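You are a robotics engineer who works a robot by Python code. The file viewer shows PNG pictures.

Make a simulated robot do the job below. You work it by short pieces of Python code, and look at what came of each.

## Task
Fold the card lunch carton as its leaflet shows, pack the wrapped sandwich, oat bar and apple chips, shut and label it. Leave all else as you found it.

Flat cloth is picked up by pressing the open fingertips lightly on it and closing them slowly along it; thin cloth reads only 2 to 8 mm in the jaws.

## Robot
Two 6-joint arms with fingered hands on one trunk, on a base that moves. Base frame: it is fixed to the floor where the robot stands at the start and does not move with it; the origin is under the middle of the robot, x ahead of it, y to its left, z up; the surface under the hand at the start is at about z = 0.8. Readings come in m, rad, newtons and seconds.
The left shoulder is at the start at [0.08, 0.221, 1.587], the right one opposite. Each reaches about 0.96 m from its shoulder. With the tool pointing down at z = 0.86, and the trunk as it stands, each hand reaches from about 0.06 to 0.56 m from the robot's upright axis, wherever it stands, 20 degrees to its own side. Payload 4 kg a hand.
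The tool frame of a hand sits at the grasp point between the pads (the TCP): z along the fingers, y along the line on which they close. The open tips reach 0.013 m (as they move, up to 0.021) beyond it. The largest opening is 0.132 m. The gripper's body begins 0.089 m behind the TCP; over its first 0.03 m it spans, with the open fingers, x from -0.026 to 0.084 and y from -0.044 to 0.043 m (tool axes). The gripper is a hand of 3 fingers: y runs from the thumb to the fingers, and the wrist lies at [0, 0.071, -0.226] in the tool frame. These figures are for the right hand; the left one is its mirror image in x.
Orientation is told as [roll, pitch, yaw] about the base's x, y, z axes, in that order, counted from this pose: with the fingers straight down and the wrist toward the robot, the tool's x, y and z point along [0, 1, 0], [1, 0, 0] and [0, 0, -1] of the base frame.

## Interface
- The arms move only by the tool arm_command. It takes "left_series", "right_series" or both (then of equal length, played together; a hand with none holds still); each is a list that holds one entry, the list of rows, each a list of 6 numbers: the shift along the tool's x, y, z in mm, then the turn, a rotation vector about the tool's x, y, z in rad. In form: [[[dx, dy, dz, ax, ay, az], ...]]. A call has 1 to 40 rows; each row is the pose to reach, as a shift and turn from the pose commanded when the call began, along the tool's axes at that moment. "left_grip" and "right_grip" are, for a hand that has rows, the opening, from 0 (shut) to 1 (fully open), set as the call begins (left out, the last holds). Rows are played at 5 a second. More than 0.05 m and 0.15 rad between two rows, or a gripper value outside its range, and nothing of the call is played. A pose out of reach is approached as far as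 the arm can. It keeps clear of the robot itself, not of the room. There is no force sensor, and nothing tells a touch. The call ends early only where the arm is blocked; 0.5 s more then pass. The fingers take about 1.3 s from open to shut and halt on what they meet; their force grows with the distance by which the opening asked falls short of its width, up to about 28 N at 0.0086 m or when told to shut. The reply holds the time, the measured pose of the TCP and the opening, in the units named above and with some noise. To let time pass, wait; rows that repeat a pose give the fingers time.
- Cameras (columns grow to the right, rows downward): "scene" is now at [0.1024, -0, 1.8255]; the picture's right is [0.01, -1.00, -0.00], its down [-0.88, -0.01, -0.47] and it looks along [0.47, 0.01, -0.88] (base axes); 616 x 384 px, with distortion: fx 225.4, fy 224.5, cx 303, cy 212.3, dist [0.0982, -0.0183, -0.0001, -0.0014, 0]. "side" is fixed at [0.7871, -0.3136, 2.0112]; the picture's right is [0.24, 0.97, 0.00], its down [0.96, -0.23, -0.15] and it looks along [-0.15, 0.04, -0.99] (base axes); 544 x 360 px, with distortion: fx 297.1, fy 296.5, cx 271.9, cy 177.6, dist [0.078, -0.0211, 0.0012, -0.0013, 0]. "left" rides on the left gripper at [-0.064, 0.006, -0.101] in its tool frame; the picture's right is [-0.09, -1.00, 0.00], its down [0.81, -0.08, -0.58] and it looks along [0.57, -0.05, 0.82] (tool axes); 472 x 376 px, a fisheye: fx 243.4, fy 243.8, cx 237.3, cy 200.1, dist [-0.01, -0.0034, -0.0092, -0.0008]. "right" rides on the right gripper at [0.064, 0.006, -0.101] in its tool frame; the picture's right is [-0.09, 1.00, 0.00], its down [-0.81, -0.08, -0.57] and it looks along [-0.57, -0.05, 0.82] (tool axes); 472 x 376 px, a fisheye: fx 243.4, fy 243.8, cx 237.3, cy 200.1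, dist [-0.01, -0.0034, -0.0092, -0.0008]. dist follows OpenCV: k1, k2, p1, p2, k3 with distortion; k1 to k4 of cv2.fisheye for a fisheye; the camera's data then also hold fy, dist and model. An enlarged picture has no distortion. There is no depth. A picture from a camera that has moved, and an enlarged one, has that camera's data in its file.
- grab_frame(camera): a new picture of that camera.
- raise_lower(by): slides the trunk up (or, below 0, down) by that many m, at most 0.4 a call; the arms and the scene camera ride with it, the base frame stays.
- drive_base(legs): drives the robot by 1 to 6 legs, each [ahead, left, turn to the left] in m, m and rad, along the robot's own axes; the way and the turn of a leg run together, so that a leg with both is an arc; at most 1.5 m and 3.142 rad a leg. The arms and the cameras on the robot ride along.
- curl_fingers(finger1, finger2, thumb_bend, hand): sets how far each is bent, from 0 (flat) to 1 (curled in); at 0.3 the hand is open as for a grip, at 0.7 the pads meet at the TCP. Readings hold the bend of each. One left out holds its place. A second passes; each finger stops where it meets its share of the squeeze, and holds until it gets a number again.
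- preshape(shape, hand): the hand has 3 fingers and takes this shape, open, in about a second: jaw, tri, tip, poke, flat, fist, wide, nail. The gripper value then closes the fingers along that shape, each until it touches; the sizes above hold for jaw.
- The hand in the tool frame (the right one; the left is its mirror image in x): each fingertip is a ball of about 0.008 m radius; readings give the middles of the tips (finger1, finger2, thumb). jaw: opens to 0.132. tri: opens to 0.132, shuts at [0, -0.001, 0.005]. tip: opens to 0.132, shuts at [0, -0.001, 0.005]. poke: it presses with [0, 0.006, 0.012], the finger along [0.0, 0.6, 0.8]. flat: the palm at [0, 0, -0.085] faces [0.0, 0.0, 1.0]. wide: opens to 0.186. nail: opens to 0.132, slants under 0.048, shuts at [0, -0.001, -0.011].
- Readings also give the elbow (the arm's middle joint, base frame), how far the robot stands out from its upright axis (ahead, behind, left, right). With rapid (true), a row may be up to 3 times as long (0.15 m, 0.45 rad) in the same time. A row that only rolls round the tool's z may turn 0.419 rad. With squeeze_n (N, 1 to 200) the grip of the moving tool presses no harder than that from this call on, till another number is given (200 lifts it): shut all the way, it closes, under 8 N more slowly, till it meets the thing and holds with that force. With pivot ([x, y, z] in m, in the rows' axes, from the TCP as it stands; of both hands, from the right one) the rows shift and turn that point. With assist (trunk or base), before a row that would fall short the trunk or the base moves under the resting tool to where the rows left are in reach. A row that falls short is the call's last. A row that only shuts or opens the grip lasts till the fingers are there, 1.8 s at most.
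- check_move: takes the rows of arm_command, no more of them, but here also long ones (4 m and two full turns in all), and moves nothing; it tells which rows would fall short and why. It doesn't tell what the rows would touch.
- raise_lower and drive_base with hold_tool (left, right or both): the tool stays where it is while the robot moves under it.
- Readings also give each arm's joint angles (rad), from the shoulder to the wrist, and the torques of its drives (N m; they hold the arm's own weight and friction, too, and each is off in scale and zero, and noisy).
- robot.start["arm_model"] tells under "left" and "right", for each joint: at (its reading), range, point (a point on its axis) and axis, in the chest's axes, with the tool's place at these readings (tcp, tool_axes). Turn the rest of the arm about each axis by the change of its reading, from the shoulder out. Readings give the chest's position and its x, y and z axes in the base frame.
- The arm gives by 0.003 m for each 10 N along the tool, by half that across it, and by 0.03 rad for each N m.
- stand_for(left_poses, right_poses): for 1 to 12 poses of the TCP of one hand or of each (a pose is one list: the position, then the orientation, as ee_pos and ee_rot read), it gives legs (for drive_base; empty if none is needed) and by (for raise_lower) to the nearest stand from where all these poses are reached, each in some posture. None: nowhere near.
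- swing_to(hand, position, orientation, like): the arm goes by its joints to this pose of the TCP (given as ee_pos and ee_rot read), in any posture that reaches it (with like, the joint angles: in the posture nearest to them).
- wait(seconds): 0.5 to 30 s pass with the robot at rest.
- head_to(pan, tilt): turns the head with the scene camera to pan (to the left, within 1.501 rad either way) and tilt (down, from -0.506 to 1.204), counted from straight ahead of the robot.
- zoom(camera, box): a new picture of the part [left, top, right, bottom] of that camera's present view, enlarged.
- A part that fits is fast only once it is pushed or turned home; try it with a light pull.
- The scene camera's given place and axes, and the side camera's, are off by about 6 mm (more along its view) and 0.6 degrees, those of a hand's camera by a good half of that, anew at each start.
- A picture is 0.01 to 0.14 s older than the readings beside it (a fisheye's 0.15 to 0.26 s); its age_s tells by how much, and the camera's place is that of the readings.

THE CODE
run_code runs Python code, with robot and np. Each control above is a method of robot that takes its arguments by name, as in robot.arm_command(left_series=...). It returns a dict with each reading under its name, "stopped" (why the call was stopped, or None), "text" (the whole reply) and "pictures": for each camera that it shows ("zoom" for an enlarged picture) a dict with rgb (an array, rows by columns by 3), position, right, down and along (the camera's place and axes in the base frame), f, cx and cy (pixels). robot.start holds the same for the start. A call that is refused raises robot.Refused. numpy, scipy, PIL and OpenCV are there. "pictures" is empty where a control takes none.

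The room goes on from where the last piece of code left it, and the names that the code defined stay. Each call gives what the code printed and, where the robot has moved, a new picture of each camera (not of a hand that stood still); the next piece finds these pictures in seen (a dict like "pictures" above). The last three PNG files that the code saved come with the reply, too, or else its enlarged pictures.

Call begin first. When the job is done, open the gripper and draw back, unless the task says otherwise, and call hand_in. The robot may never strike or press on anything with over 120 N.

Request:
begin()

```text
The code runs in /workdir/runs/start0.
t: 0.0
left_ee_pos: [0.5406, 0.1713, 0.9081]
left_ee_rot: [0.0, 0.003, 0.001]
left_grip_width: 0.1317
left_shape: jaw
left_bend: [0.3, 0.3, 0.3]
left_fingertips: [[-0.0109, 0.0744, 0.0049], [0.0126, 0.0738, 0.0046], [-0.0001, -0.0747, 0.0047]]
left_joint angles: [-0.094, 0.513, 0.0, 0.74, 0.065, -1.948, 0.096]
left_joint torques: [-0.79, 16.06, 1.79, 6.44, -0.21, -0.77, 0.0]
left_elbow: [0.2954, 0.1997, 1.2802]
right_ee_pos: [0.4781, -0.3722, 0.9083]
right_ee_rot: [0.001, 0.001, 0.001]
right_grip_width: 0.1319
right_shape: jaw
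right_bend: [0.3, 0.3, 0.3]
right_fingertips: [[0.0121, 0.0738, 0.006], [-0.0118, 0.0741, 0.0053], [0.0001, -0.0756, 0.0039]]
right_joint angles: [0.311, 0.351, 0.0, 1.002, -0.22, -2.014, -0.337]
right_joint torques: [0.63, 15.5, 0.91, 6.56, -0.13, -0.43, -0.06]
right_elbow: [0.2369, -0.2725, 1.2498]
trunk travel left (down, up): [-0.839, 0.001]
robot x, y, heading: [0.0005, -0.0002, -0.001]
stands out: [0.669, 0.29, 0.298, 0.421]
chest position: [0.0051, -0.0008, 1.5871]
chest axes: [[1.0, 0.0, -0.0029], [0.0, 1.0, 0.0005], [0.0029, -0.0005, 1.0]]
head pan, tilt: [0.012, 1.082]
at 0 s; pictures: scene, right, left, side
```

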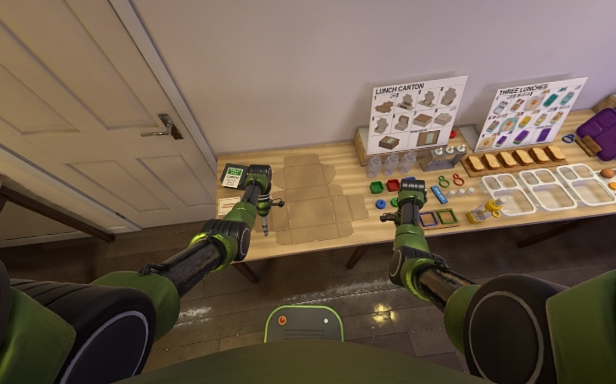

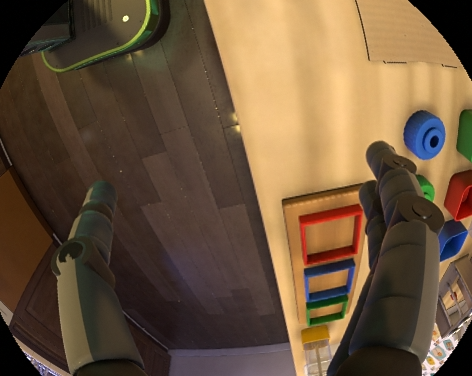

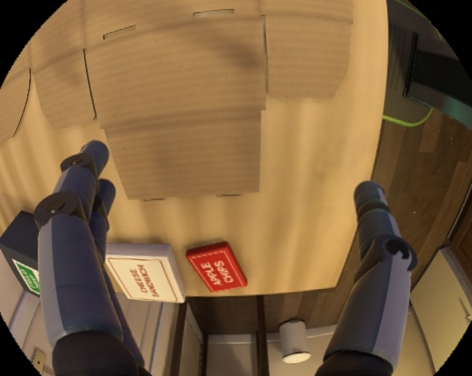

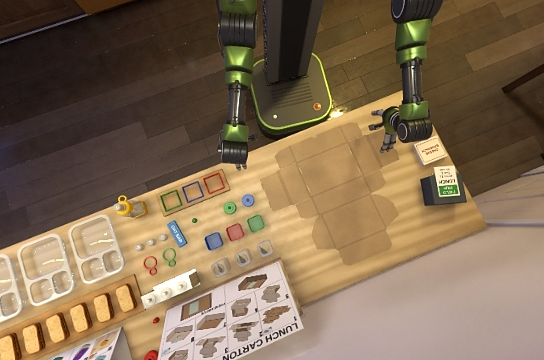

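```python
import json
print({k:v for k,v in robot.start.items() if k not in('pictures','text')})
r=robot.zoom(camera="scene",box=[360,70,475,160])
r=robot.zoom(camera="side",box=[150,255,310,360])
r=robot.zoom(camera="side",box=[250,100,480,280])
```

```text
{'stopped': None, 't': 0.0, 'left_ee_pos': [0.5406, 0.1713, 0.9081], 'left_ee_rot': [0.0, 0.003, 0.001], 'left_grip_width': 0.1317, 'left_shape': 'jaw', 'left_bend': [0.3, 0.3, 0.3], 'left_fingertips': [[-0.0109, 0.0744, 0.0049], [0.0126, 0.0738, 0.0046], [-0.0001, -0.0747, 0.0047]], 'left_joint angles': [-0.094, 0.513, 0.0, 0.74, 0.065, -1.948, 0.096], 'left_joint torques': [-0.79, 16.06, 1.79, 6.44, -0.21, -0.77, 0.0], 'left_elbow': [0.2954, 0.1997, 1.2802], 'right_ee_pos': [0.4781, -0.3722, 0.9083], 'right_ee_rot': [0.001, 0.001, 0.001], 'right_grip_width': 0.1319, 'right_shape': 'jaw', 'right_bend': [0.3, 0.3, 0.3], 'right_fingertips': [[0.0121, 0.0738, 0.006], [-0.0118, 0.0741, 0.0053], [0.0001, -0.0756, 0.0039]], 'right_joint angles': [0.311, 0.351, 0.0, 1.002, -0.22, -2.014, -0.337], 'right_joint torques': [0.63, 15.5, 0.91, 6.56, -0.13, -0.43, -0.06], 'right_elbow': [0.2369, -0.2725, 1.2498], 'trunk travel left (down, up)': [-0.839, 0.001], 'robot x, y, heading': [0.0005, -0.0002, -0.001], 'stands out': [0.669, 0.29, 0.298, 0.421], 'chest position': [0.0051, -0.0008, 1.5871], 'chest axes': [[1.0, 0.0, -0.0029], [0.0, 1.0, 0.0005], [0.0029, -0.0005, 1.0]], 'head pan, tilt': [0.012, 1.082], 'arm_model': {'left': {'at': [-0.09338, 0.5133, 0.0, 0.74019, 0.0644, -1.94709, 0.09547], 'range': [[-1.8675, 1.8675], [-1.15192, 2.16421], [0.0, 0.0], [0.03491, 2.56563], [-2.86234, 2.86234], [-2.00713, 2.00713], [-3.00197, 3.00197]], 'point': [[0.0751, 0.2217, 0.1039], [0.0754, 0.2216, 0.0002], [0.1307, 0.2164, -0.0976],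 [0.2926, 0.2012, -0.3071], [0.3845, 0.1926, -0.3771], [0.6047, 0.1719, -0.449], [0.56, 0.1719, -0.5028]], 'axis': [[-0.0029, 0.0005, 1.0], [-0.0933, -0.9956, 0.0002], [0.0, 0.0, 0.0], [-0.0933, -0.9956, 0.0002], [-0.9469, 0.0888, 0.3092], [-0.0733, -0.9954, 0.0614], [0.6392, 0.0003, 0.769]], 'slides': [False, False, False, False, False, False, False], 'tcp': [0.5351, 0.1718, -0.6749], 'tool_axes': [[0.0, 1.0, -0.0004], [1.0, 0.0, 0.0046], [0.0046, -0.0004, -1.0]]}, 'right': {'at': [0.31119, 0.35011, 0.0, 1.0013, -0.21921, -2.01446, -0.3372], 'range': [[-1.8675, 1.8675], [-1.15192, 2.16421], [0.0, 0.0], [0.03491, 2.56563], [-2.86234, 2.86234], [-2.00713, 2.00713], [-3.00197, 3.00197]], 'point': [[0.0751, -0.22, 0.1041], [0.0754, -0.22, 0.0005], [0.1125, -0.2319, -0.1051], [0.2328, -0.2705, -0.3383], [0.3268, -0.3007, -0.3988], [0.5431, -0.3702, -0.4487], [0.4983, -0.3703, -0.5026]], 'axis': [[0.0029, -0.0005, -1.0], [-0.3062, -0.952, -0.0004], [0.0, 0.0, 0.0], [-0.3062, -0.952, -0.0004], [0.9298, -0.2989, -0.2147], [-0.2544, -0.9436, 0.212], [-0.6393, -0.0004, -0.769]], 'slides': [False, False, False, False, False, False, False], 'tcp': [0.4734, -0.3703, -0.6747], 'tool_axes': [[0.0, 1.0, -0.0005], [1.0, 0.0, 0.0046], [0.0046, -0.0005, -1.0]]}}}
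at 0 s; pictures: 002_zoom.png, 003_zoom.png, 004_zoom.png
```

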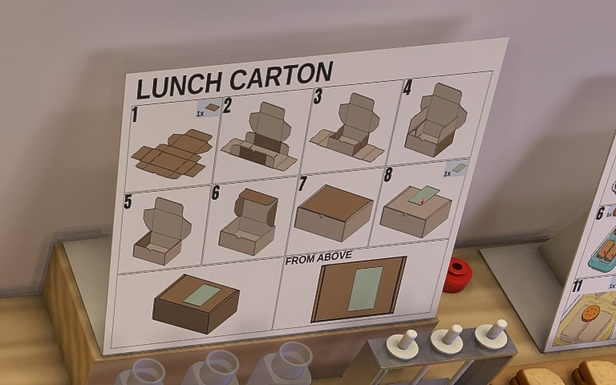

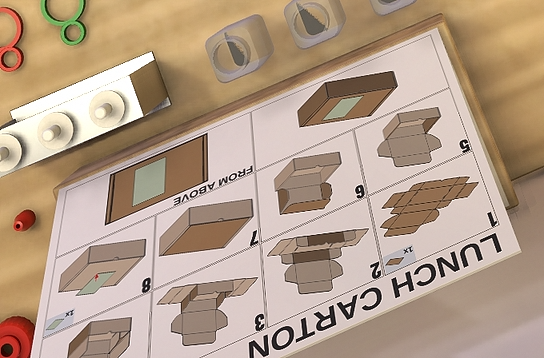

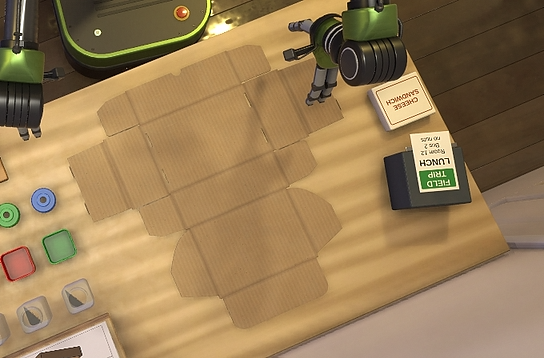

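```python
r=robot.zoom(camera="scene",box=[372,84,422,116])
r=robot.zoom(camera="scene",box=[412,82,462,114])
r=robot.zoom(camera="scene",box=[367,106,417,138])
```

```text
at 0 s; pictures: 005_zoom.png, 006_zoom.png, 007_zoom.png
```

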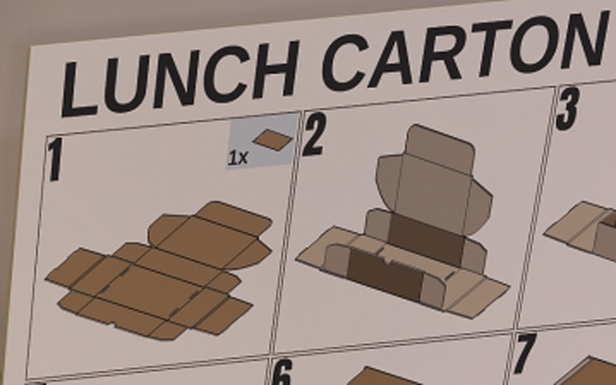

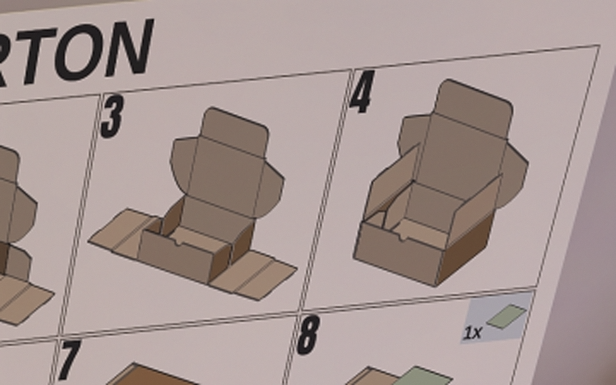

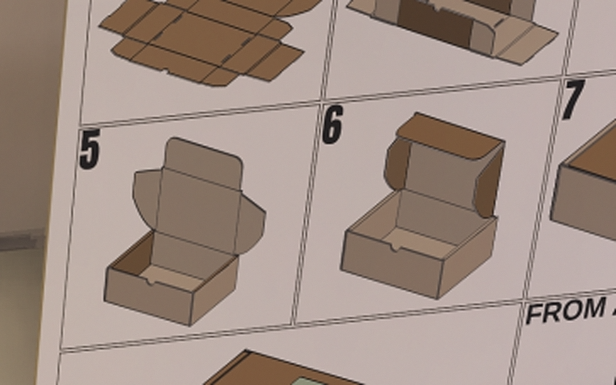

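```python
r=robot.zoom(camera="scene",box=[410,102,460,134])
r=robot.zoom(camera="scene",box=[365,125,450,160])
r=robot.zoom(camera="scene",box=[210,140,390,260])
```

```text
at 0 s; pictures: 008_zoom.png, 009_zoom.png, 010_zoom.png
```

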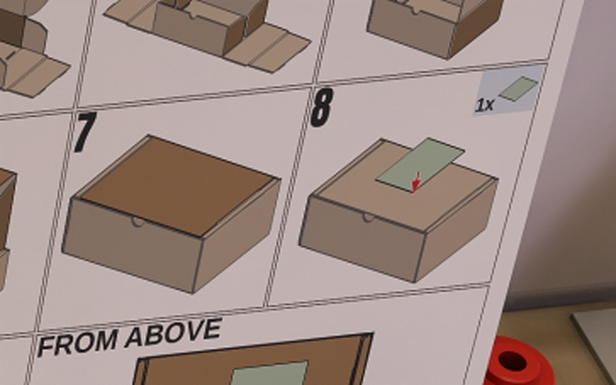

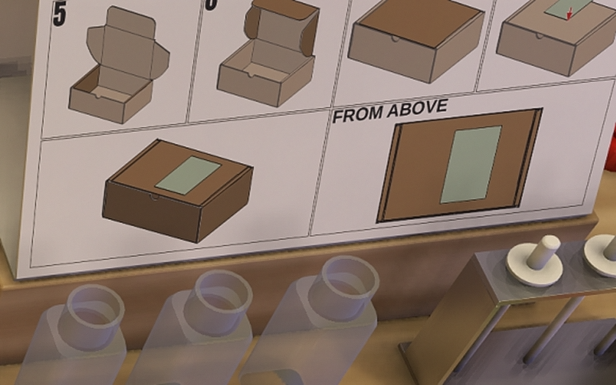

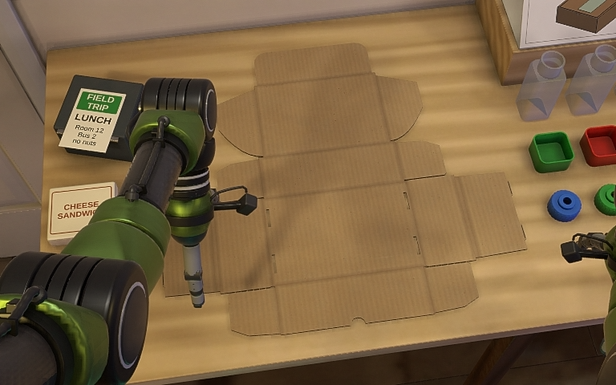

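```python
import os, cv2
for k,v in robot.start['pictures'].items():
    print(k,{a:(b if a!='rgb' else b.shape) for a,b in v.items()})
z=robot.zoom(camera="side",box=[130,160,290,280])
print({a:(b if a!='rgb' else b.shape) for a,b in z['pictures']['zoom'].items()})
print(z.keys())
print(os.listdir('.'))
```

```text
scene {'position': array([ 0.1024, -0.    ,  1.8255]), 'right': array([ 1.300e-02, -9.999e-01, -5.000e-04]), 'down': array([-0.8843, -0.0113, -0.4668]), 'along': array([ 0.4667,  0.0066, -0.8844]), 'f': 225.4, 'cx': 303.0, 'cy': 212.3, 'fy': 224.5, 'dist': array([ 0.0982, -0.0183, -0.0001, -0.0014,  0.    ]), 'model': 'radial', 'age_s': 0.014, 'rgb': (384, 616, 3)}
right {'position': array([ 0.4851, -0.3069,  1.0102]), 'right': array([ 9.957e-01, -9.270e-02, -5.000e-04]), 'down': array([-0.0756, -0.8155,  0.5737]), 'along': array([-0.0535, -0.5712, -0.8191]), 'f': 243.4, 'cx': 237.3, 'cy': 200.1, 'fy': 243.8, 'dist': array([-0.01  , -0.0034, -0.0092, -0.0008]), 'model': 'fisheye', 'age_s': 0.177, 'rgb': (376, 472, 3)}
left {'position': array([0.5455, 0.1043, 1.0092]), 'right': array([-9.956e-01, -9.350e-02,  7.000e-04]), 'down': array([-0.0761,  0.8143,  0.5754]), 'along': array([-0.0543,  0.5728, -0.8179]), 'f': 243.4, 'cx': 237.3, 'cy': 200.1, 'fy': 243.8, 'dist': array([-0.01  , -0.0034, -0.0092, -0.0008]), 'model': 'fisheye', 'age_s': 0.186, 'rgb': (376, 472, 3)}
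side {'position': array([ 0.7871, -0.3136,  2.0112]), 'right': array([0.2374, 0.9714, 0.    ]), 'down': array([ 0.9599, -0.2346, -0.1533]), 'along': array([-0.1489,  0.0364, -0.9882]), 'f': 297.1, 'cx': 271.9, 'cy': 177.6, 'fy': 296.5, 'dist': array([ 0.078 , -0.0211,  0.0012, -0.0013,  0.    ]), 'model': 'radial', 'age_s': 0.113, 'rgb': (360, 544, 3)}
{'position': array([ 0.7871, -0.3136,  2.0112]), 'right': array([0.2374, 0.9714, 0.    ]), 'down': array([ 0.9599, -0.2346, -0.1533]), 'along': array([-0.1489,  0.0364, -0.9882]), 'f': 893.0, 'cx': 454.2, 'cy': 52.9, 'age_s': 0.113, 'rgb': (358, 544, 3)}
dict_keys(['stopped', 'text', '3.01 times; it has an f, cx and cy of its own', 'pictures'])
['now.json', '.link', '.new', '.mark', '.shown', 'printed.txt', 'pics']
at 0 s; pictures: 011_zoom.png
```

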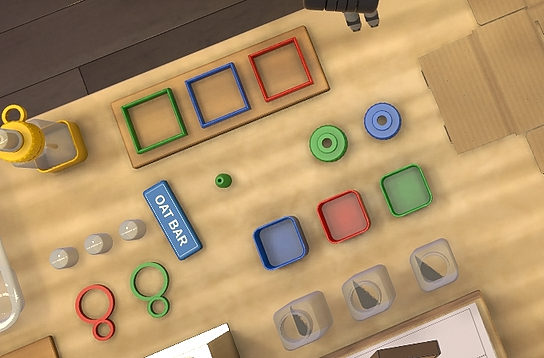

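```python
lib = r'''
import numpy as np, cv2, time
from scipy.spatial.transform import Rotation as Rot, Slerp
from PIL import Image, ImageDraw
np.set_printoptions(precision=4, suppress=True, linewidth=160)
A=lambda *a: np.array(a[0] if len(a)==1 else a,dtype=float)
R0=np.array([[0,1,0],[1,0,0],[0,0,-1.]]).T
def rpy2R(r): return Rot.from_euler('xyz',r).as_matrix()@R0
def R2rpy(R): return Rot.from_matrix(R@R0.T).as_euler('xyz')
def unit(v): v=np.asarray(v,float); return v/np.linalg.norm(v)
def rv(v): return Rot.from_rotvec(v).as_matrix()
def camR(p):
    M=np.array([p['right'],p['down'],p['along']],float).T
    u,s,vt=np.linalg.svd(M); return u@vt
def ray(p,uv):
    uv=np.asarray(uv,float).reshape(-1,1,2)
    K=np.array([[p['f'],0,p['cx']],[0,p.get('fy',p['f']),p['cy']],[0,0,1.]])
    if 'dist' in p and p.get('model')=='fisheye':
        x=(uv[:,0,0]-K[0,2])/K[0,0]; y=(uv[:,0,1]-K[1,2])/K[1,1]
        td=np.hypot(x,y); th=td.copy(); k=p['dist']
        for _ in range(30):
            th=td/(1+k[0]*th**2+k[1]*th**4+k[2]*th**6+k[3]*th**8)
        s=np.sin(th)/np.maximum(td,1e-9)
        d=np.c_[x*s,y*s,np.cos(th)]
    elif 'dist' in p:
        n=cv2.undistortPointsIter(uv,K,np.array(p['dist'],float),None,None,(3,100,1e-10))[:,0]
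        d=np.c_[n,np.ones(len(n))]
    else:
        d=np.c_[(uv[:,0,0]-K[0,2])/K[0,0],(uv[:,0,1]-K[1,2])/K[1,1],np.ones(len(uv))]
    d=d/np.linalg.norm(d,axis=1,keepdims=True)
    return d@camR(p).T
def proj(p,P):
    P=np.asarray(P,float).reshape(-1,3)
    c=(P-np.asarray(p['position']))@camR(p)
    fx=p['f'];fy=p.get('fy',fx)
    if 'dist' in p and p.get('model')=='fisheye':
        r=np.hypot(c[:,0],c[:,1]); th=np.arctan2(r,c[:,2]); k=p['dist']
        thc=np.minimum(th,1.35)
        td=th*(1+k[0]*thc**2+k[1]*thc**4+k[2]*thc**6+k[3]*thc**8)
        s=td/np.maximum(r,1e-9)
        return np.c_[c[:,0]*s*fx+p['cx'],c[:,1]*s*fy+p['cy']]
    zz=np.maximum(c[:,2],1e-4)
    x=c[:,0]/zz;y=c[:,1]/zz
    if 'dist' in p:
        k1,k2,p1,p2,k3=p['dist']; r2=x*x+y*y; g=1+k1*r2+k2*r2**2+k3*r2**3
        x,y=x*g+2*p1*x*y+p2*(r2+2*x*x), y*g+p1*(r2+2*y*y)+2*p2*x*y
    return np.c_[x*fx+p['cx'],y*fy+p['cy']]
def onz(p,uv,z):
    d=ray(p,uv); o=np.asarray(p['position']); t=(z-o[2])/d[:,2]
    return o+d*t[:,None]
def onplane(p,uv,P0,n):
    d=ray(p,uv); o=np.asarray(p['position']); n=np.asarray(n,float); t=((np.asarray(P0)-o)@n)/(d@n)
    return o+d*t[:,None]
def tri(*obs):
    M=np.zeros((3,3));b=np.zeros(3);L=[]
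    for p,uv in obs:
        d=ray(p,uv)[0];o=np.asarray(p['position']);Q=np.eye(3)-np.outer(d,d);M+=Q;b+=Q@o;L.append((Q,o))
    X=np.linalg.solve(M,b)
    return X,[round(float(np.linalg.norm(Q@(X-o))),4) for Q,o in L]
def save(img,name): Image.fromarray(np.ascontiguousarray(img).astype(np.uint8)).save(name)
def up(p,s=2):
    return cv2.resize(p['rgb'],None,fx=s,fy=s,interpolation=cv2.INTER_CUBIC)
# ---- kinematics
AM=robot.start['arm_model']
def fk(h,q,allpts=False):
    m=AM[h]; R=np.eye(3); t=np.zeros(3); pts=[]; ax=[]
    for i in range(7):
        p=A(m['point'][i]); a=A(m['axis'][i])
        pts.append(R@p+t); ax.append(R@a)
        if np.linalg.norm(a)<.5: continue
        Ri=rv(unit(a)*(q[i]-m['at'][i]))
        t=t+R@(p-Ri@p); R=R@Ri
    P=R@A(m['tcp'])+t; RR=R@A(m['tool_axes']).T
    return (P,RR,np.array(pts),np.array(ax)) if allpts else (P,RR)
ST={}
def upd(r):
    for k,v in r.items():
        if k not in('pictures','text'): ST[k]=v
    return r
def chest(): return A(ST['chest position']),A(ST['chest axes']).T
def ik(h,P,R,q0=None,ch=None,it=60):
    c,C=ch or chest(); Pl=C.T@(A(P)-c); Rl=C.T@R
    q=A(ST[h+'_joint angles'] if q0 is None else q0).copy(); rg=A(AM[h]['range'])
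    for _ in range(it):
        p,r,pts,ax=fk(h,q,True)
        e=np.r_[Pl-p,0.3*Rot.from_matrix(Rl@r.T).as_rotvec()]
        if np.linalg.norm(e)<1e-5: break
        J=np.r_[np.cross(ax,p-pts).T,0.3*ax.T]
        dq=J.T@np.linalg.solve(J@J.T+1e-4*np.eye(6),e)
        m=np.abs(dq).max()
        if m>.3: dq*=.3/m
        q=np.clip(q+dq,rg[:,0],rg[:,1])
    return q,np.linalg.norm(e)
def ikall(h,P,R,ch=None,n=14):
    rg=A(AM[h]['range']); out=[]; g=np.random.RandomState(0)
    for i in range(n):
        q0=A(0,.5,0,1.,g.uniform(-2.5,2.5),g.uniform(-1.8,1.8),g.uniform(-2.7,2.7))
        q,e=ik(h,P,R,q0,ch)
        if e<5e-4 and not any(np.abs(q-o).max()<.05 for o in out): out.append(q)
    return out
def margin(h,q):
    rg=A(AM[h]['range']); m=np.minimum(q-rg[:,0],rg[:,1]-q); m[2]=9; return m.min()
def meas(h): return A(ST[h+'_ee_pos']),rpy2R(ST[h+'_ee_rot'])
def tips(h):
    P,R=meas(h); return P+A(ST[h+'_fingertips'])@R.T
'''
open('lib0.py','w').write(lib); exec(lib)
upd(robot.start)
S=robot.start['pictures']
for h in('left','right'):
    p,R=fk(h,ST[h+'_joint angles']); c,C=chest(); print(c+C@p, ST[h+'_ee_pos'], R2rpy(C@R))
zs=robot.zoom(camera="scene",box=[210,140,390,260])['pictures']['zoom']
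zd=robot.zoom(camera="side",box=[250,100,480,280])['pictures']['zoom']
for a,b in [((526,249),(67,158)),((508,171),(93,222)),((361,320),(176,72)),((257,86),(318,258)),((374,73),(219,295))]:
    print(tri((zs,a),(zd,b)))
```

```text
[0.5377 0.171  0.9106] [0.5406, 0.1713, 0.9081] [-0.     -0.0003 -0.0001]
[ 0.4774 -0.3712  0.9114] [0.4781, -0.3722, 0.9083] [-0.0015 -0.0034  0.0003]
(array([ 0.6036, -0.3172,  0.8243]), [0.002, 0.002])
(array([ 0.74  , -0.2994,  0.8347]), [0.0008, 0.0008])
(array([ 0.483 , -0.0597,  0.8291]), [0.0004, 0.0004])
(array([0.9132, 0.114 , 0.8276]), [0.0008, 0.0008])
(array([ 0.9355, -0.0922,  0.8365]), [0.0041, 0.0041])
at 0 s; pictures: 012_zoom.png, 013_zoom.png
```

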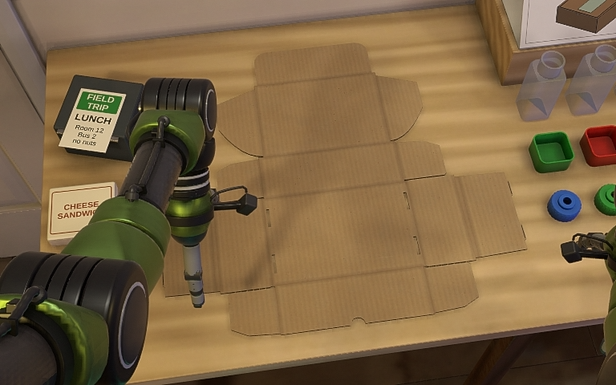

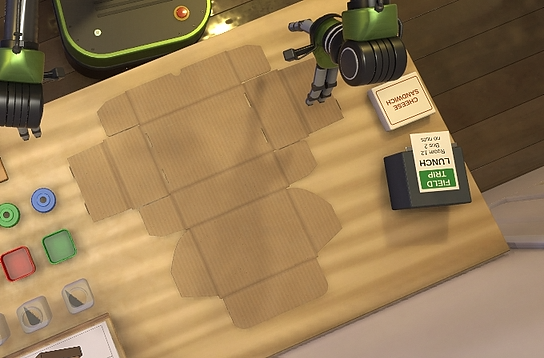

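```python
lib1 = r'''
CMD={}
def sync(*hs):
    for h in hs or ('left','right'): CMD[h]=meas(h)
def interp(a,b,n):
    w=Rot.from_matrix(b[1]@a[1].T).as_rotvec()
    return [(a[0]+(b[0]-a[0])*(i/n), rv(w*(i/n))@a[1]) for i in range(1,n+1)]
def nsteps(a,b,ds,da):
    return max(1,int(np.ceil(np.linalg.norm(b[0]-a[0])/ds-1e-6)),int(np.ceil(np.linalg.norm(Rot.from_matrix(b[1]@a[1].T).as_rotvec())/da-1e-6)))
def rows(c,path):
    return [[*(1000*c[1].T@(P-c[0])).round(3).tolist(),*Rot.from_matrix(c[1].T@R).as_rotvec().round(5).tolist()] for P,R in path]
def plan(W,ds,da):
    hs=list(W); m=max(len(W[h]) for h in hs); cur={h:CMD[h] for h in hs}; out={h:[] for h in hs}
    for i in range(m):
        nx={h:(A(W[h][min(i,len(W[h])-1)][0]),W[h][min(i,len(W[h])-1)][1]) for h in hs}
        n=max(nsteps(cur[h],nx[h],ds,da) for h in hs)
        for h in hs: out[h]+=interp(cur[h],nx[h],n)
        cur=nx
    return out
LAST={}
def go(left=None,right=None,ds=0.03,da=0.12,lg=None,rg=None,quiet=False,**kw):
    W={}
    for h,w in(('left',left),('right',right)):
        if w is None: continue
        W[h]=[w] if isinstance(w,tuple) else w
    out=plan(W,ds,da); N=len(next(iter(out.values()))); ok=True
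    for s in range(0,N,40):
        a=dict(kw)
        for h in W: a[h+'_series']=[rows(CMD[h],out[h][s:s+40])]
        if s==0 and lg is not None: a['left_grip']=lg
        if s==0 and rg is not None: a['right_grip']=rg
        r=upd(robot.arm_command(**a)); LAST['r']=r
        for h in W: CMD[h]=out[h][s:s+40][-1]
        if r['stopped']:
            print('STOPPED',r['stopped']); print(r['text'][:600]); ok=False
            sync(*W); break
    if not quiet or not ok:
        for h in W:
            P,R=meas(h); print(h,'pos',P,'rpy',A(ST[h+'_ee_rot']),'err mm',(1000*(P-CMD[h][0])).round(1),'ang',round(float(np.linalg.norm(Rot.from_matrix(R@CMD[h][1].T).as_rotvec())),3),'w',ST[h+'_grip_width'])
    return ok
def simpath(h,W,ds=.03,da=.12,q=None,ch=None,verbose=True):
    out=plan({h:[W] if isinstance(W,tuple) else W},ds,da)[h]; q=A(ST[h+'_joint angles'] if q is None else q); worst=0; mm=9; jump=0
    for P,R in out:
        q1,e=ik(h,P,R,q,ch); worst=max(worst,e); mm=min(mm,margin(h,q1)); jump=max(jump,np.abs(q1-q).max()); q=q1
    if verbose: print(h,'sim: err',round(worst,4),'margin',round(mm,3),'jump',round(jump,2),'q',q.round(2))
    return worst,mm,q
def swing(h,P,R,like=None):
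    a=dict(hand=h,position=A(P).tolist(),orientation=R2rpy(R).tolist())
    if like is not None: a['like']=A(like).tolist()
    r=upd(robot.swing_to(**a)); LAST['r']=r
    if r['stopped']: print('STOPPED',r['stopped']); sync(h)
    else: CMD[h]=(A(P),R)
    print(h,'swung',meas(h)[0],'err',(1000*(meas(h)[0]-A(P))).round(1),A(ST[h+'_joint angles']))
def grab(c): return robot.grab_frame(camera=c)['pictures'][c]
def zoom(c,box): return robot.zoom(camera=c,box=[float(b) for b in box])['pictures']['zoom']
def rel(h,d,w=(0,0,0)): return (CMD[h][0]+A(d), rv(w)@CMD[h][1])
'''
open('lib1.py','w').write(lib1); exec(lib1); sync()
L=(A(.52,.20,1.03),rpy2R([0,-.3,0])); R_=(A(.52,-.30,1.03),rpy2R([0,-.3,0]))
simpath('left',L); simpath('right',R_)
go(left=[rel('left',(0,0,.04),(0,-.1,0)),L],right=[rel('right',(0,0,.04),(0,-.1,0)),R_])
print(LAST['r']['text'])
```

```text
left sim: err 0.0808 margin 0.0 jump 0.24 q [-0.05  0.17  0.    1.66  0.02 -2.01  0.06]
right sim: err 0.0753 margin 0.0 jump 0.15 q [ 0.18  0.18  0.    1.63 -0.08 -2.01 -0.21]
left pos [0.5424 0.171  0.9277] rpy [ 0.002 -0.046  0.001] err mm [  22.4  -29.  -102.3] ang 0.254 w 0.1317
right pos [ 0.4796 -0.3719  0.9092] rpy [ 0.    -0.003  0.   ] err mm [ -40.4  -71.9 -120.8] ang 0.297 w 0.1319
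t: 1.0
left_ee_pos: [0.5424, 0.171, 0.9277]
left_ee_rot: [0.002, -0.046, 0.001]
left_grip_width: 0.1317
left_shape: jaw
left_bend: [0.3, 0.3, 0.3]
left_fingertips: [[-0.0109, 0.0744, 0.0049], [0.0126, 0.0738, 0.0046], [-0.0001, -0.0747, 0.0047]]
left_joint angles: [-0.096, 0.44, 0.0, 0.929, 0.063, -2.016, 0.103]
left_joint torques: [-0.06, 14.4, 2.47, 7.03, -0.11, -0.82, 0.02]
left_elbow: [0.2733, 0.2024, 1.2613]
right_ee_pos: [0.4796, -0.3719, 0.9092]
right_ee_rot: [0.0, -0.003, 0.0]
right_grip_width: 0.1319
right_shape: jaw
right_bend: [0.3, 0.3, 0.3]
right_fingertips: [[0.0121, 0.0738, 0.006], [-0.0118, 0.0741, 0.0053], [0.0001, -0.0756, 0.0039]]
right_joint angles: [0.312, 0.346, 0.0, 1.012, -0.218, -2.016, -0.339]
right_joint torques: [0.55, 15.02, 1.03, 7.06, -0.14, -0.49, -0.12]
right_elbow: [0.2338, -0.2692, 1.2473]
right hand out of reach, approached as far as the arm can: row 1 (row 1: joint 5 at its end (1 is at the shoulder); short by 0.018 m and 0.035 rad)
left joints allow a turn about the tool's z of: [0.0, -2.967]
right joints allow a turn about the tool's z of: [0.0, -2.618]
trunk travel left (down, up): [-0.839, 0.001]
robot x, y, heading: [0.0005, -0.0002, -0.001]
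stands out: [0.66, 0.29, 0.298, 0.421]
chest position: [0.0055, -0.0009, 1.5871]
chest axes: [[1.0, 0.0, -0.0032], [0.0, 1.0, 0.0006], [0.0032, -0.0006, 1.0]]
head pan, tilt: [0.012, 1.082]
at 1 s; pictures: scene, left, side
```

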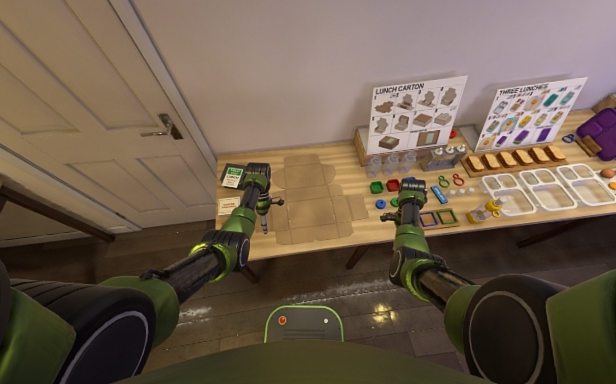

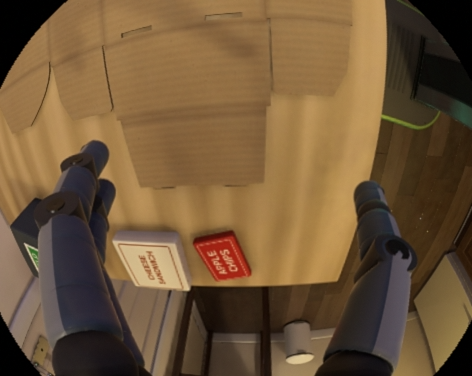

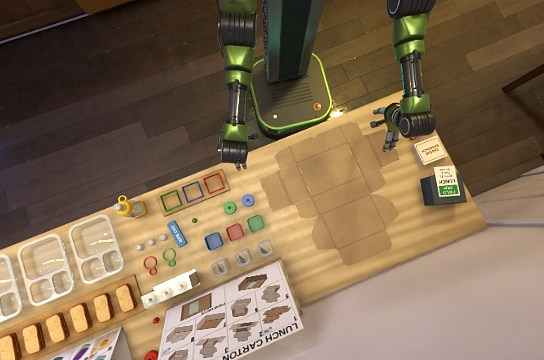

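```python
lib2 = r'''
def go(left=None,right=None,ds=0.03,da=0.12,lg=None,rg=None,quiet=False,force=False,**kw):
    W={}
    for h,w in(('left',left),('right',right)):
        if w is None: continue
        W[h]=[w] if isinstance(w,tuple) else w
    if not force:
        for h in W:
            e,m,q=simpath(h,W[h],max(ds,.015),max(da,.06),verbose=False)
            if e>0.001: raise RuntimeError('unreachable %s err %.4f q %s'%(h,e,q.round(2)))
    out=plan(W,ds,da); N=len(next(iter(out.values()))); ok=True
    for s in range(0,N,40):
        a=dict(kw)
        for h in W: a[h+'_series']=[rows(CMD[h],out[h][s:s+40])]
        if s==0 and lg is not None: a['left_grip']=lg
        if s==0 and rg is not None: a['right_grip']=rg
        r=upd(robot.arm_command(**a)); LAST['r']=r
        for h in W: CMD[h]=out[h][s:s+40][-1]
        extra=[l for l in r['text'].split('\n') if l.split(':')[0] not in KNOWN and not l.startswith('at ') and 'joints allow' not in l]
        if extra: print('NOTE',extra)
        if r['stopped'] or 'out of reach' in r['text'] or 'short by' in r['text']:
            print('STOPPED',r['stopped']); ok=False
            sync(*W); break
    if not quiet or not ok:
        for h in W: rep(h)
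    if not ok: raise RuntimeError('move stopped')
    return ok
def rep(h):
    P,R=meas(h); print(h,'pos',P,'rpy',A(ST[h+'_ee_rot']),'err mm',(1000*(P-CMD[h][0])).round(1),'ang',Rot.from_matrix(R@CMD[h][1].T).as_rotvec().round(3),'w',ST[h+'_grip_width'])
KNOWN=set(robot.start.keys())
'''
open('lib2.py','w').write(lib2); exec(lib2); sync()
for P in [(0.62,0.05,0.85),(0.62,0.05,1.0),(0.8,0.05,0.9)]:
  for yaw in range(-180,180,45):
    s=ikall('left',P,rpy2R([0,0,np.radians(yaw)]),n=8)
    print(P,yaw,[(q.round(2).tolist()) for q in s])
```

```text
(0.62, 0.05, 0.85) -180 [[-0.35, 0.54, 0.0, 0.48, 2.57, 0.42, 0.81], [-0.35, 0.54, 0.0, 0.48, -0.57, -0.42, -2.34]]
(0.62, 0.05, 0.85) -135 []
(0.62, 0.05, 0.85) -90 []
(0.62, 0.05, 0.85) -45 []
(0.62, 0.05, 0.85) 0 []
(0.62, 0.05, 0.85) 45 []
(0.62, 0.05, 0.85) 90 []
(0.62, 0.05, 0.85) 135 [[-0.24, 0.59, 0.0, 0.39, 0.79, -0.49, 1.98], [-0.24, 0.59, 0.0, 0.39, -2.36, 0.49, -1.16]]
(0.62, 0.05, 1.0) -180 [[-0.35, 0.32, 0.0, 1.31, -0.27, -0.98, -2.72]]
(0.62, 0.05, 1.0) -135 [[-0.42, 0.44, 0.0, 1.13, 2.48, 1.34, 1.29]]
(0.62, 0.05, 1.0) -90 [[-0.42, 0.65, 0.0, 0.78, -0.64, -1.72, -1.15], [-0.42, 0.65, 0.0, 0.77, 2.51, 1.72, 1.99]]
(0.62, 0.05, 1.0) -45 []
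(0.62, 0.05, 1.0) 0 []
(0.62, 0.05, 1.0) 45 [[-0.2, 0.71, 0.0, 0.68, 0.58, -1.78, 0.99], [-0.2, 0.71, 0.0, 0.68, -2.56, 1.78, -2.15]]
(0.62, 0.05, 1.0) 90 [[-0.18, 0.48, 0.0, 1.06, 0.69, -1.43, 1.7], [-0.18, 0.48, 0.0, 1.06, -2.45, 1.43, -1.45]]
(0.62, 0.05, 1.0) 135 [[-0.24, 0.34, 0.0, 1.28, 0.4, -1.04, 2.5], [-0.24, 0.34, 0.0, 1.28, -2.74, 1.04, -0.64]]
(0.8, 0.05, 0.9) -180 []
(0.8, 0.05, 0.9) -135 []
(0.8, 0.05, 0.9) -90 []
(0.8, 0.05, 0.9) -45 []
(0.8, 0.05, 0.9) 0 []
(0.8, 0.05, 0.9) 45 []
(0.8, 0.05, 0.9) 90 []
(0.8, 0.05, 0.9) 135 []
at 1 s; pictures: none, as the robot has not moved
```

```python
go(left=[rel('left',(0.03,0,.03),(0,-.25,0)),rel('left',(0.08,0.0,.17),(0,-.8,0))],right=[rel('right',(0.03,0,.03),(0,-.25,0)),rel('right',(0.08,0,.2),(0,-.9,0))])
print(ST['left_joint angles'],ST['right_joint angles'])
zs=zoom("scene",[210,140,390,260]); zd=zoom("side",[250,100,480,280])
```

```text
left pos [0.6163 0.1724 1.1   ] rpy [ 0.003 -0.848 -0.004] err mm [-6.1  1.4  2.3] ang [ 0.001 -0.002 -0.004] w 0.1317
right pos [ 0.5575 -0.3712  1.1116] rpy [ 0.002 -0.91  -0.003] err mm [-2.1  0.7  2.4] ang [ 0.001 -0.007 -0.001] w 0.1319
[-0.12, 0.115, 0.0, 1.817, -0.021, -1.778, 0.115] [0.415, 0.007, 0.0, 1.953, 0.089, -1.766, -0.389]
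at 4 s; pictures: scene, right, left, side, 017_zoom.png, 018_zoom.png
```

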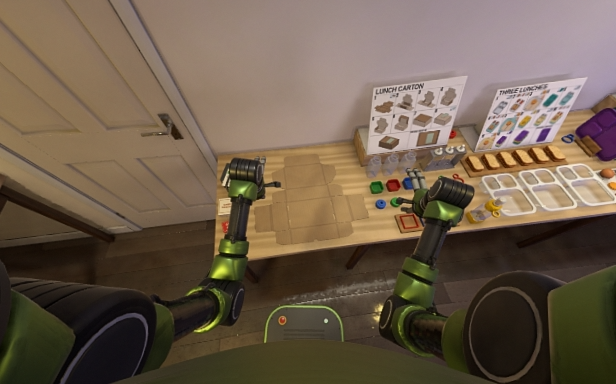

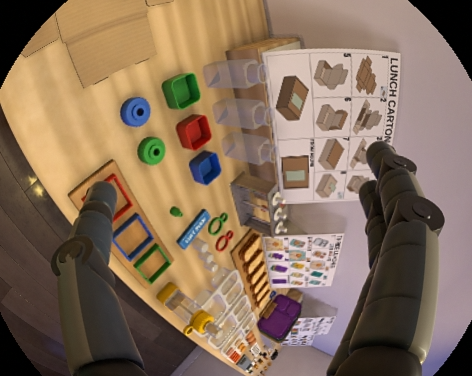

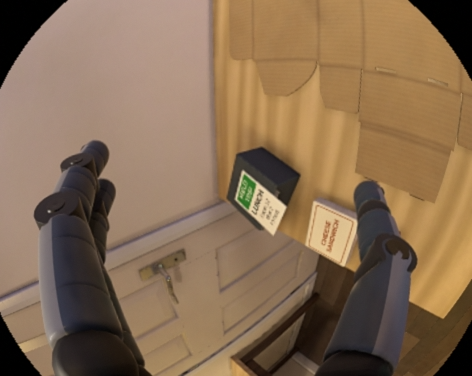

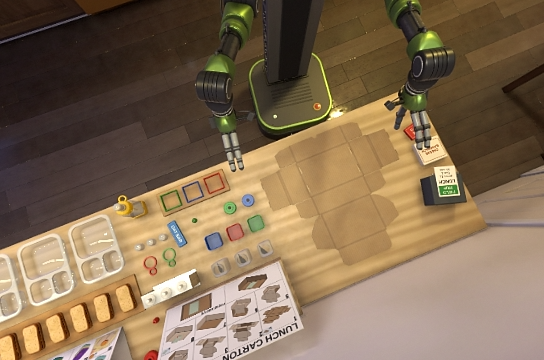

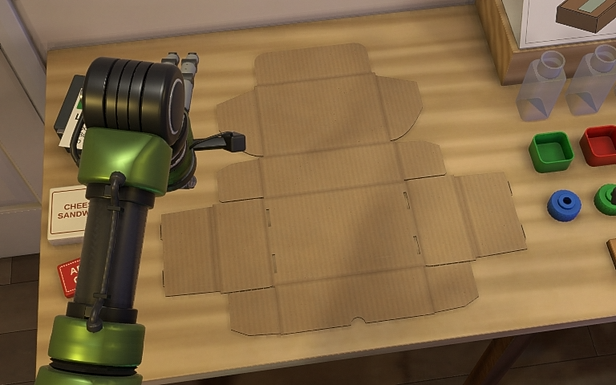

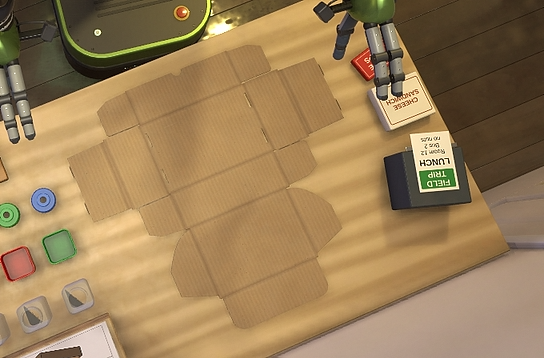

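```python
sync()
V0=dict(seen); V0['zs']=zs; V0['zd']=zd
a=zoom('right',[255,45,415,205]); save(np.rot90(a['rgb'],1).repeat(2,0).repeat(2,1),'a.png')
b=zoom('left',[215,130,375,275]); save(up(b),'b.png')
c=zoom('left',[300,20,472,220]); save(up(c),'c.png')
V0['lb']=b;V0['lc']=c
```

```text
at 4 s; pictures: a.png, b.png, c.png
```

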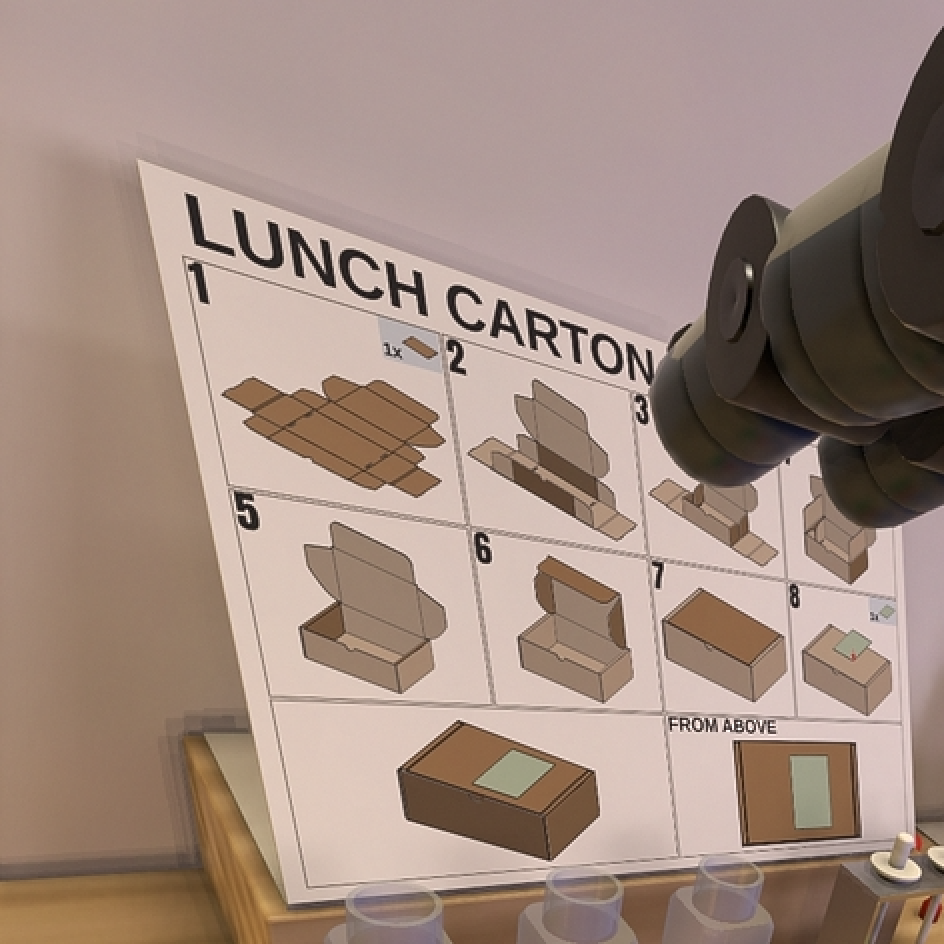

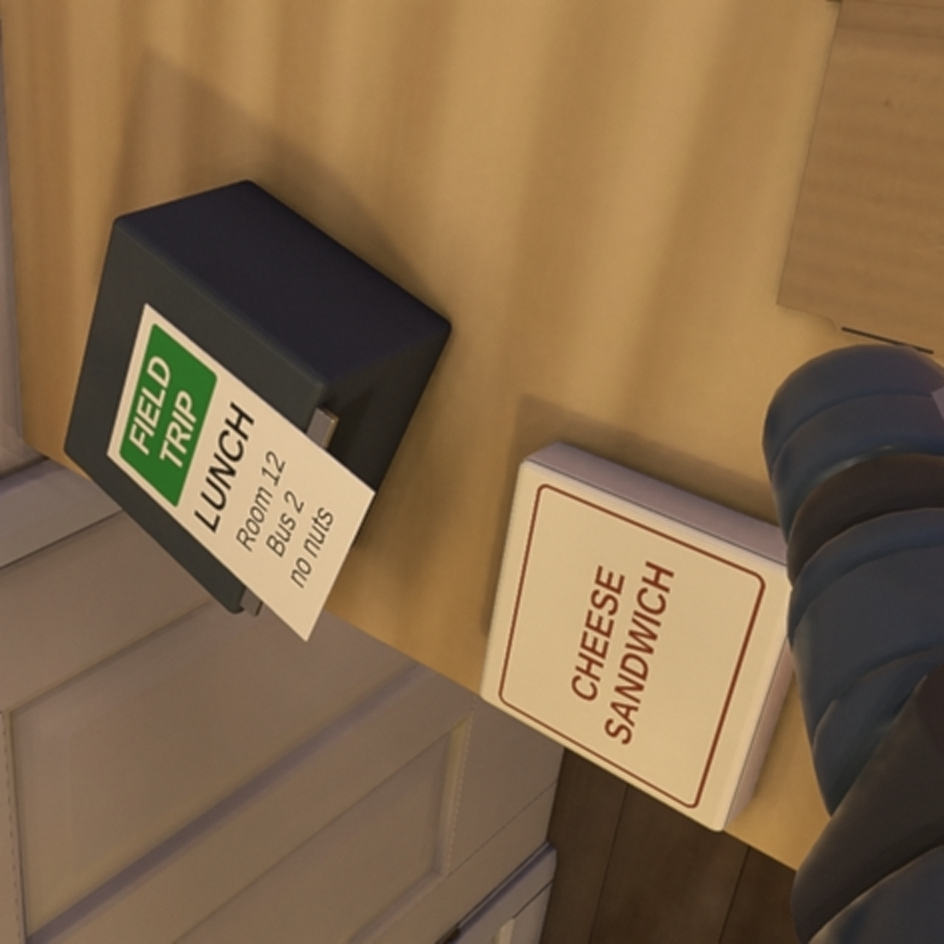

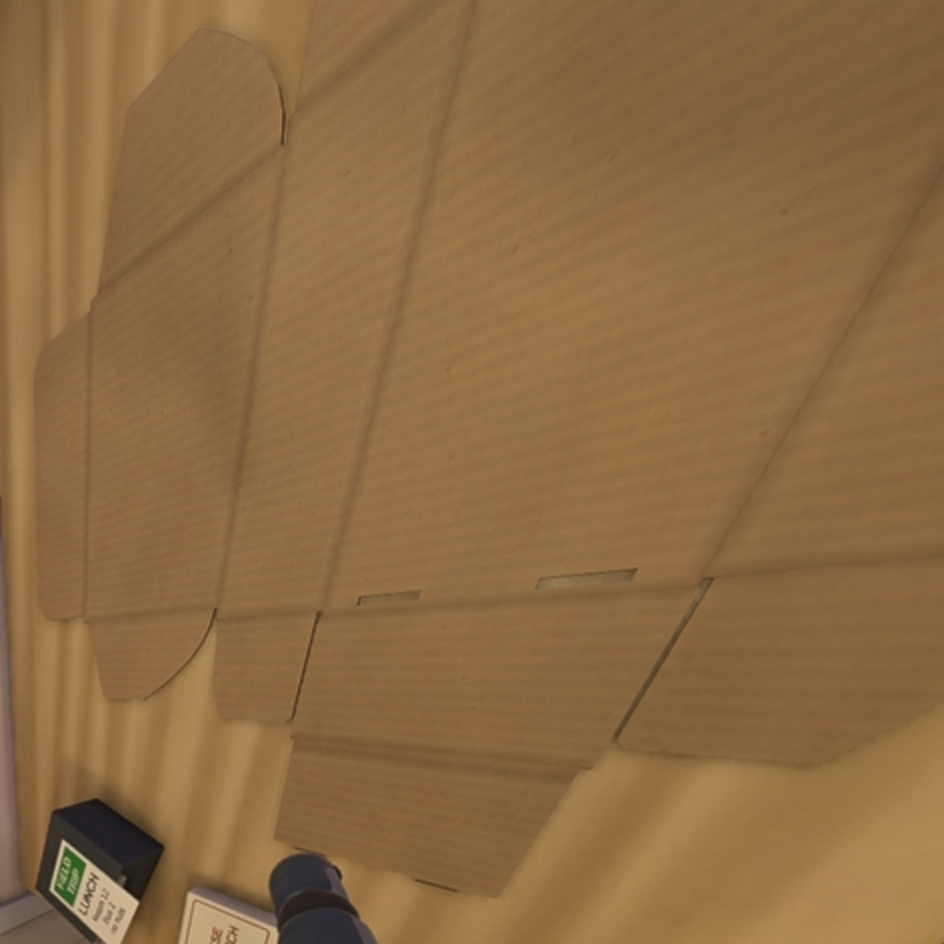

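```python
lib3=r'''
def ortho(p,z,c,yaw,size=(0.7,0.7),res=0.0007):
    W=int(size[0]/res);H=int(size[1]/res)
    u=A(np.cos(yaw),np.sin(yaw),0);v=A(-np.sin(yaw),np.cos(yaw),0)
    ii,jj=np.mgrid[0:H,0:W]
    P=A(c[0],c[1],z)+((H/2-ii)*res)[...,None]*u+((W/2-jj)*res)[...,None]*v
    q=proj(p,P.reshape(-1,3)).reshape(H,W,2).astype(np.float32)
    img=cv2.remap(p['rgb'],q[...,0],q[...,1],cv2.INTER_CUBIC)
    def back(px):
        px=np.asarray(px,float).reshape(-1,2)
        return A(c[0],c[1],z)+((H/2-px[:,1])*res)[:,None]*u+((W/2-px[:,0])*res)[:,None]*v
    return img,back
'''
open('lib3.py','w').write(lib3); exec(lib3)
sc=V0['scene']
print('table edge',onz(sc,[(247,260),(395,241),(500,227),(217,155),(355,141)],0.823))
print('leg foot',onz(sc,[(349,268),(252,283)],0.0))
print('base front',onz(sc,[(305,305),(268,320),(342,320)],0.2))
o,bk=ortho(V0['zd'],0.823,(0.7,-0.02),0.125,(0.8,0.7),0.0008); save(o,'a.png')
z=zoom('scene',[220,225,420,350])
```

```text
table edge [[ 0.3851  0.2551  0.823 ]
 [ 0.4851 -0.4219  0.823 ]
 [ 0.5656 -0.9022  0.823 ]
 [ 0.9946  0.5008  0.823 ]
 [ 1.1165 -0.2957  0.823 ]]
leg foot [[ 0.5627 -0.3628  0.    ]
 [ 0.4382  0.4007  0.    ]]
base front [[ 0.2646 -0.0105  0.2   ]
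 [ 0.176   0.225   0.2   ]
 [ 0.1819 -0.2478  0.2   ]]
at 4 s; pictures: a.png
```

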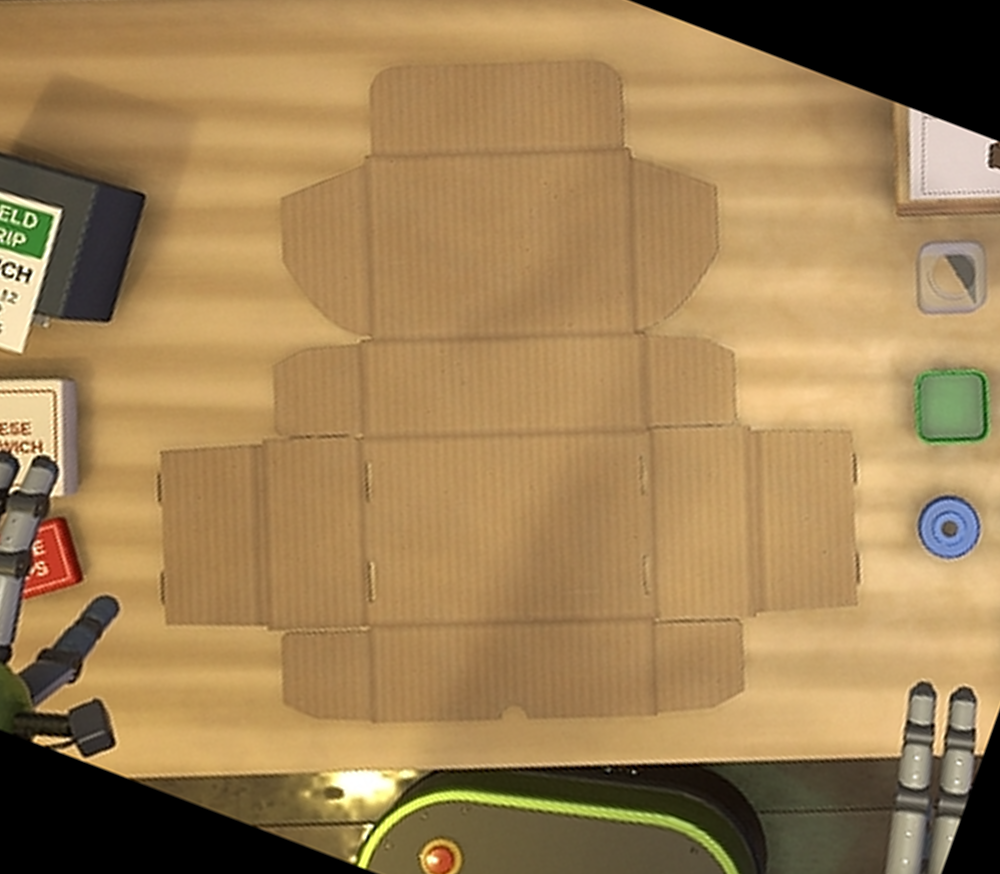

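```python
c0=bk([511,528])[0]; print(c0, bk([511,769]))
YAW=0.147
U=A(np.cos(YAW),np.sin(YAW),0);V=A(-np.sin(YAW),np.cos(YAW),0);Z=A(0,0,1)
tgt=c0-0.52*U; print(tgt)
r=upd(robot.drive_base(legs=[[0,0,YAW],[float(tgt@U),float(tgt@V),0]])); print(r['stopped'],ST['robot x, y, heading']); sync()
```

```text
[ 0.6289 -0.0378  0.823 ] [[ 0.4376 -0.0618  0.823 ]]
[ 0.1145 -0.114   0.823 ]
None [0.1126, -0.1173, 0.149]
at 7 s; pictures: scene, right, left, side
```

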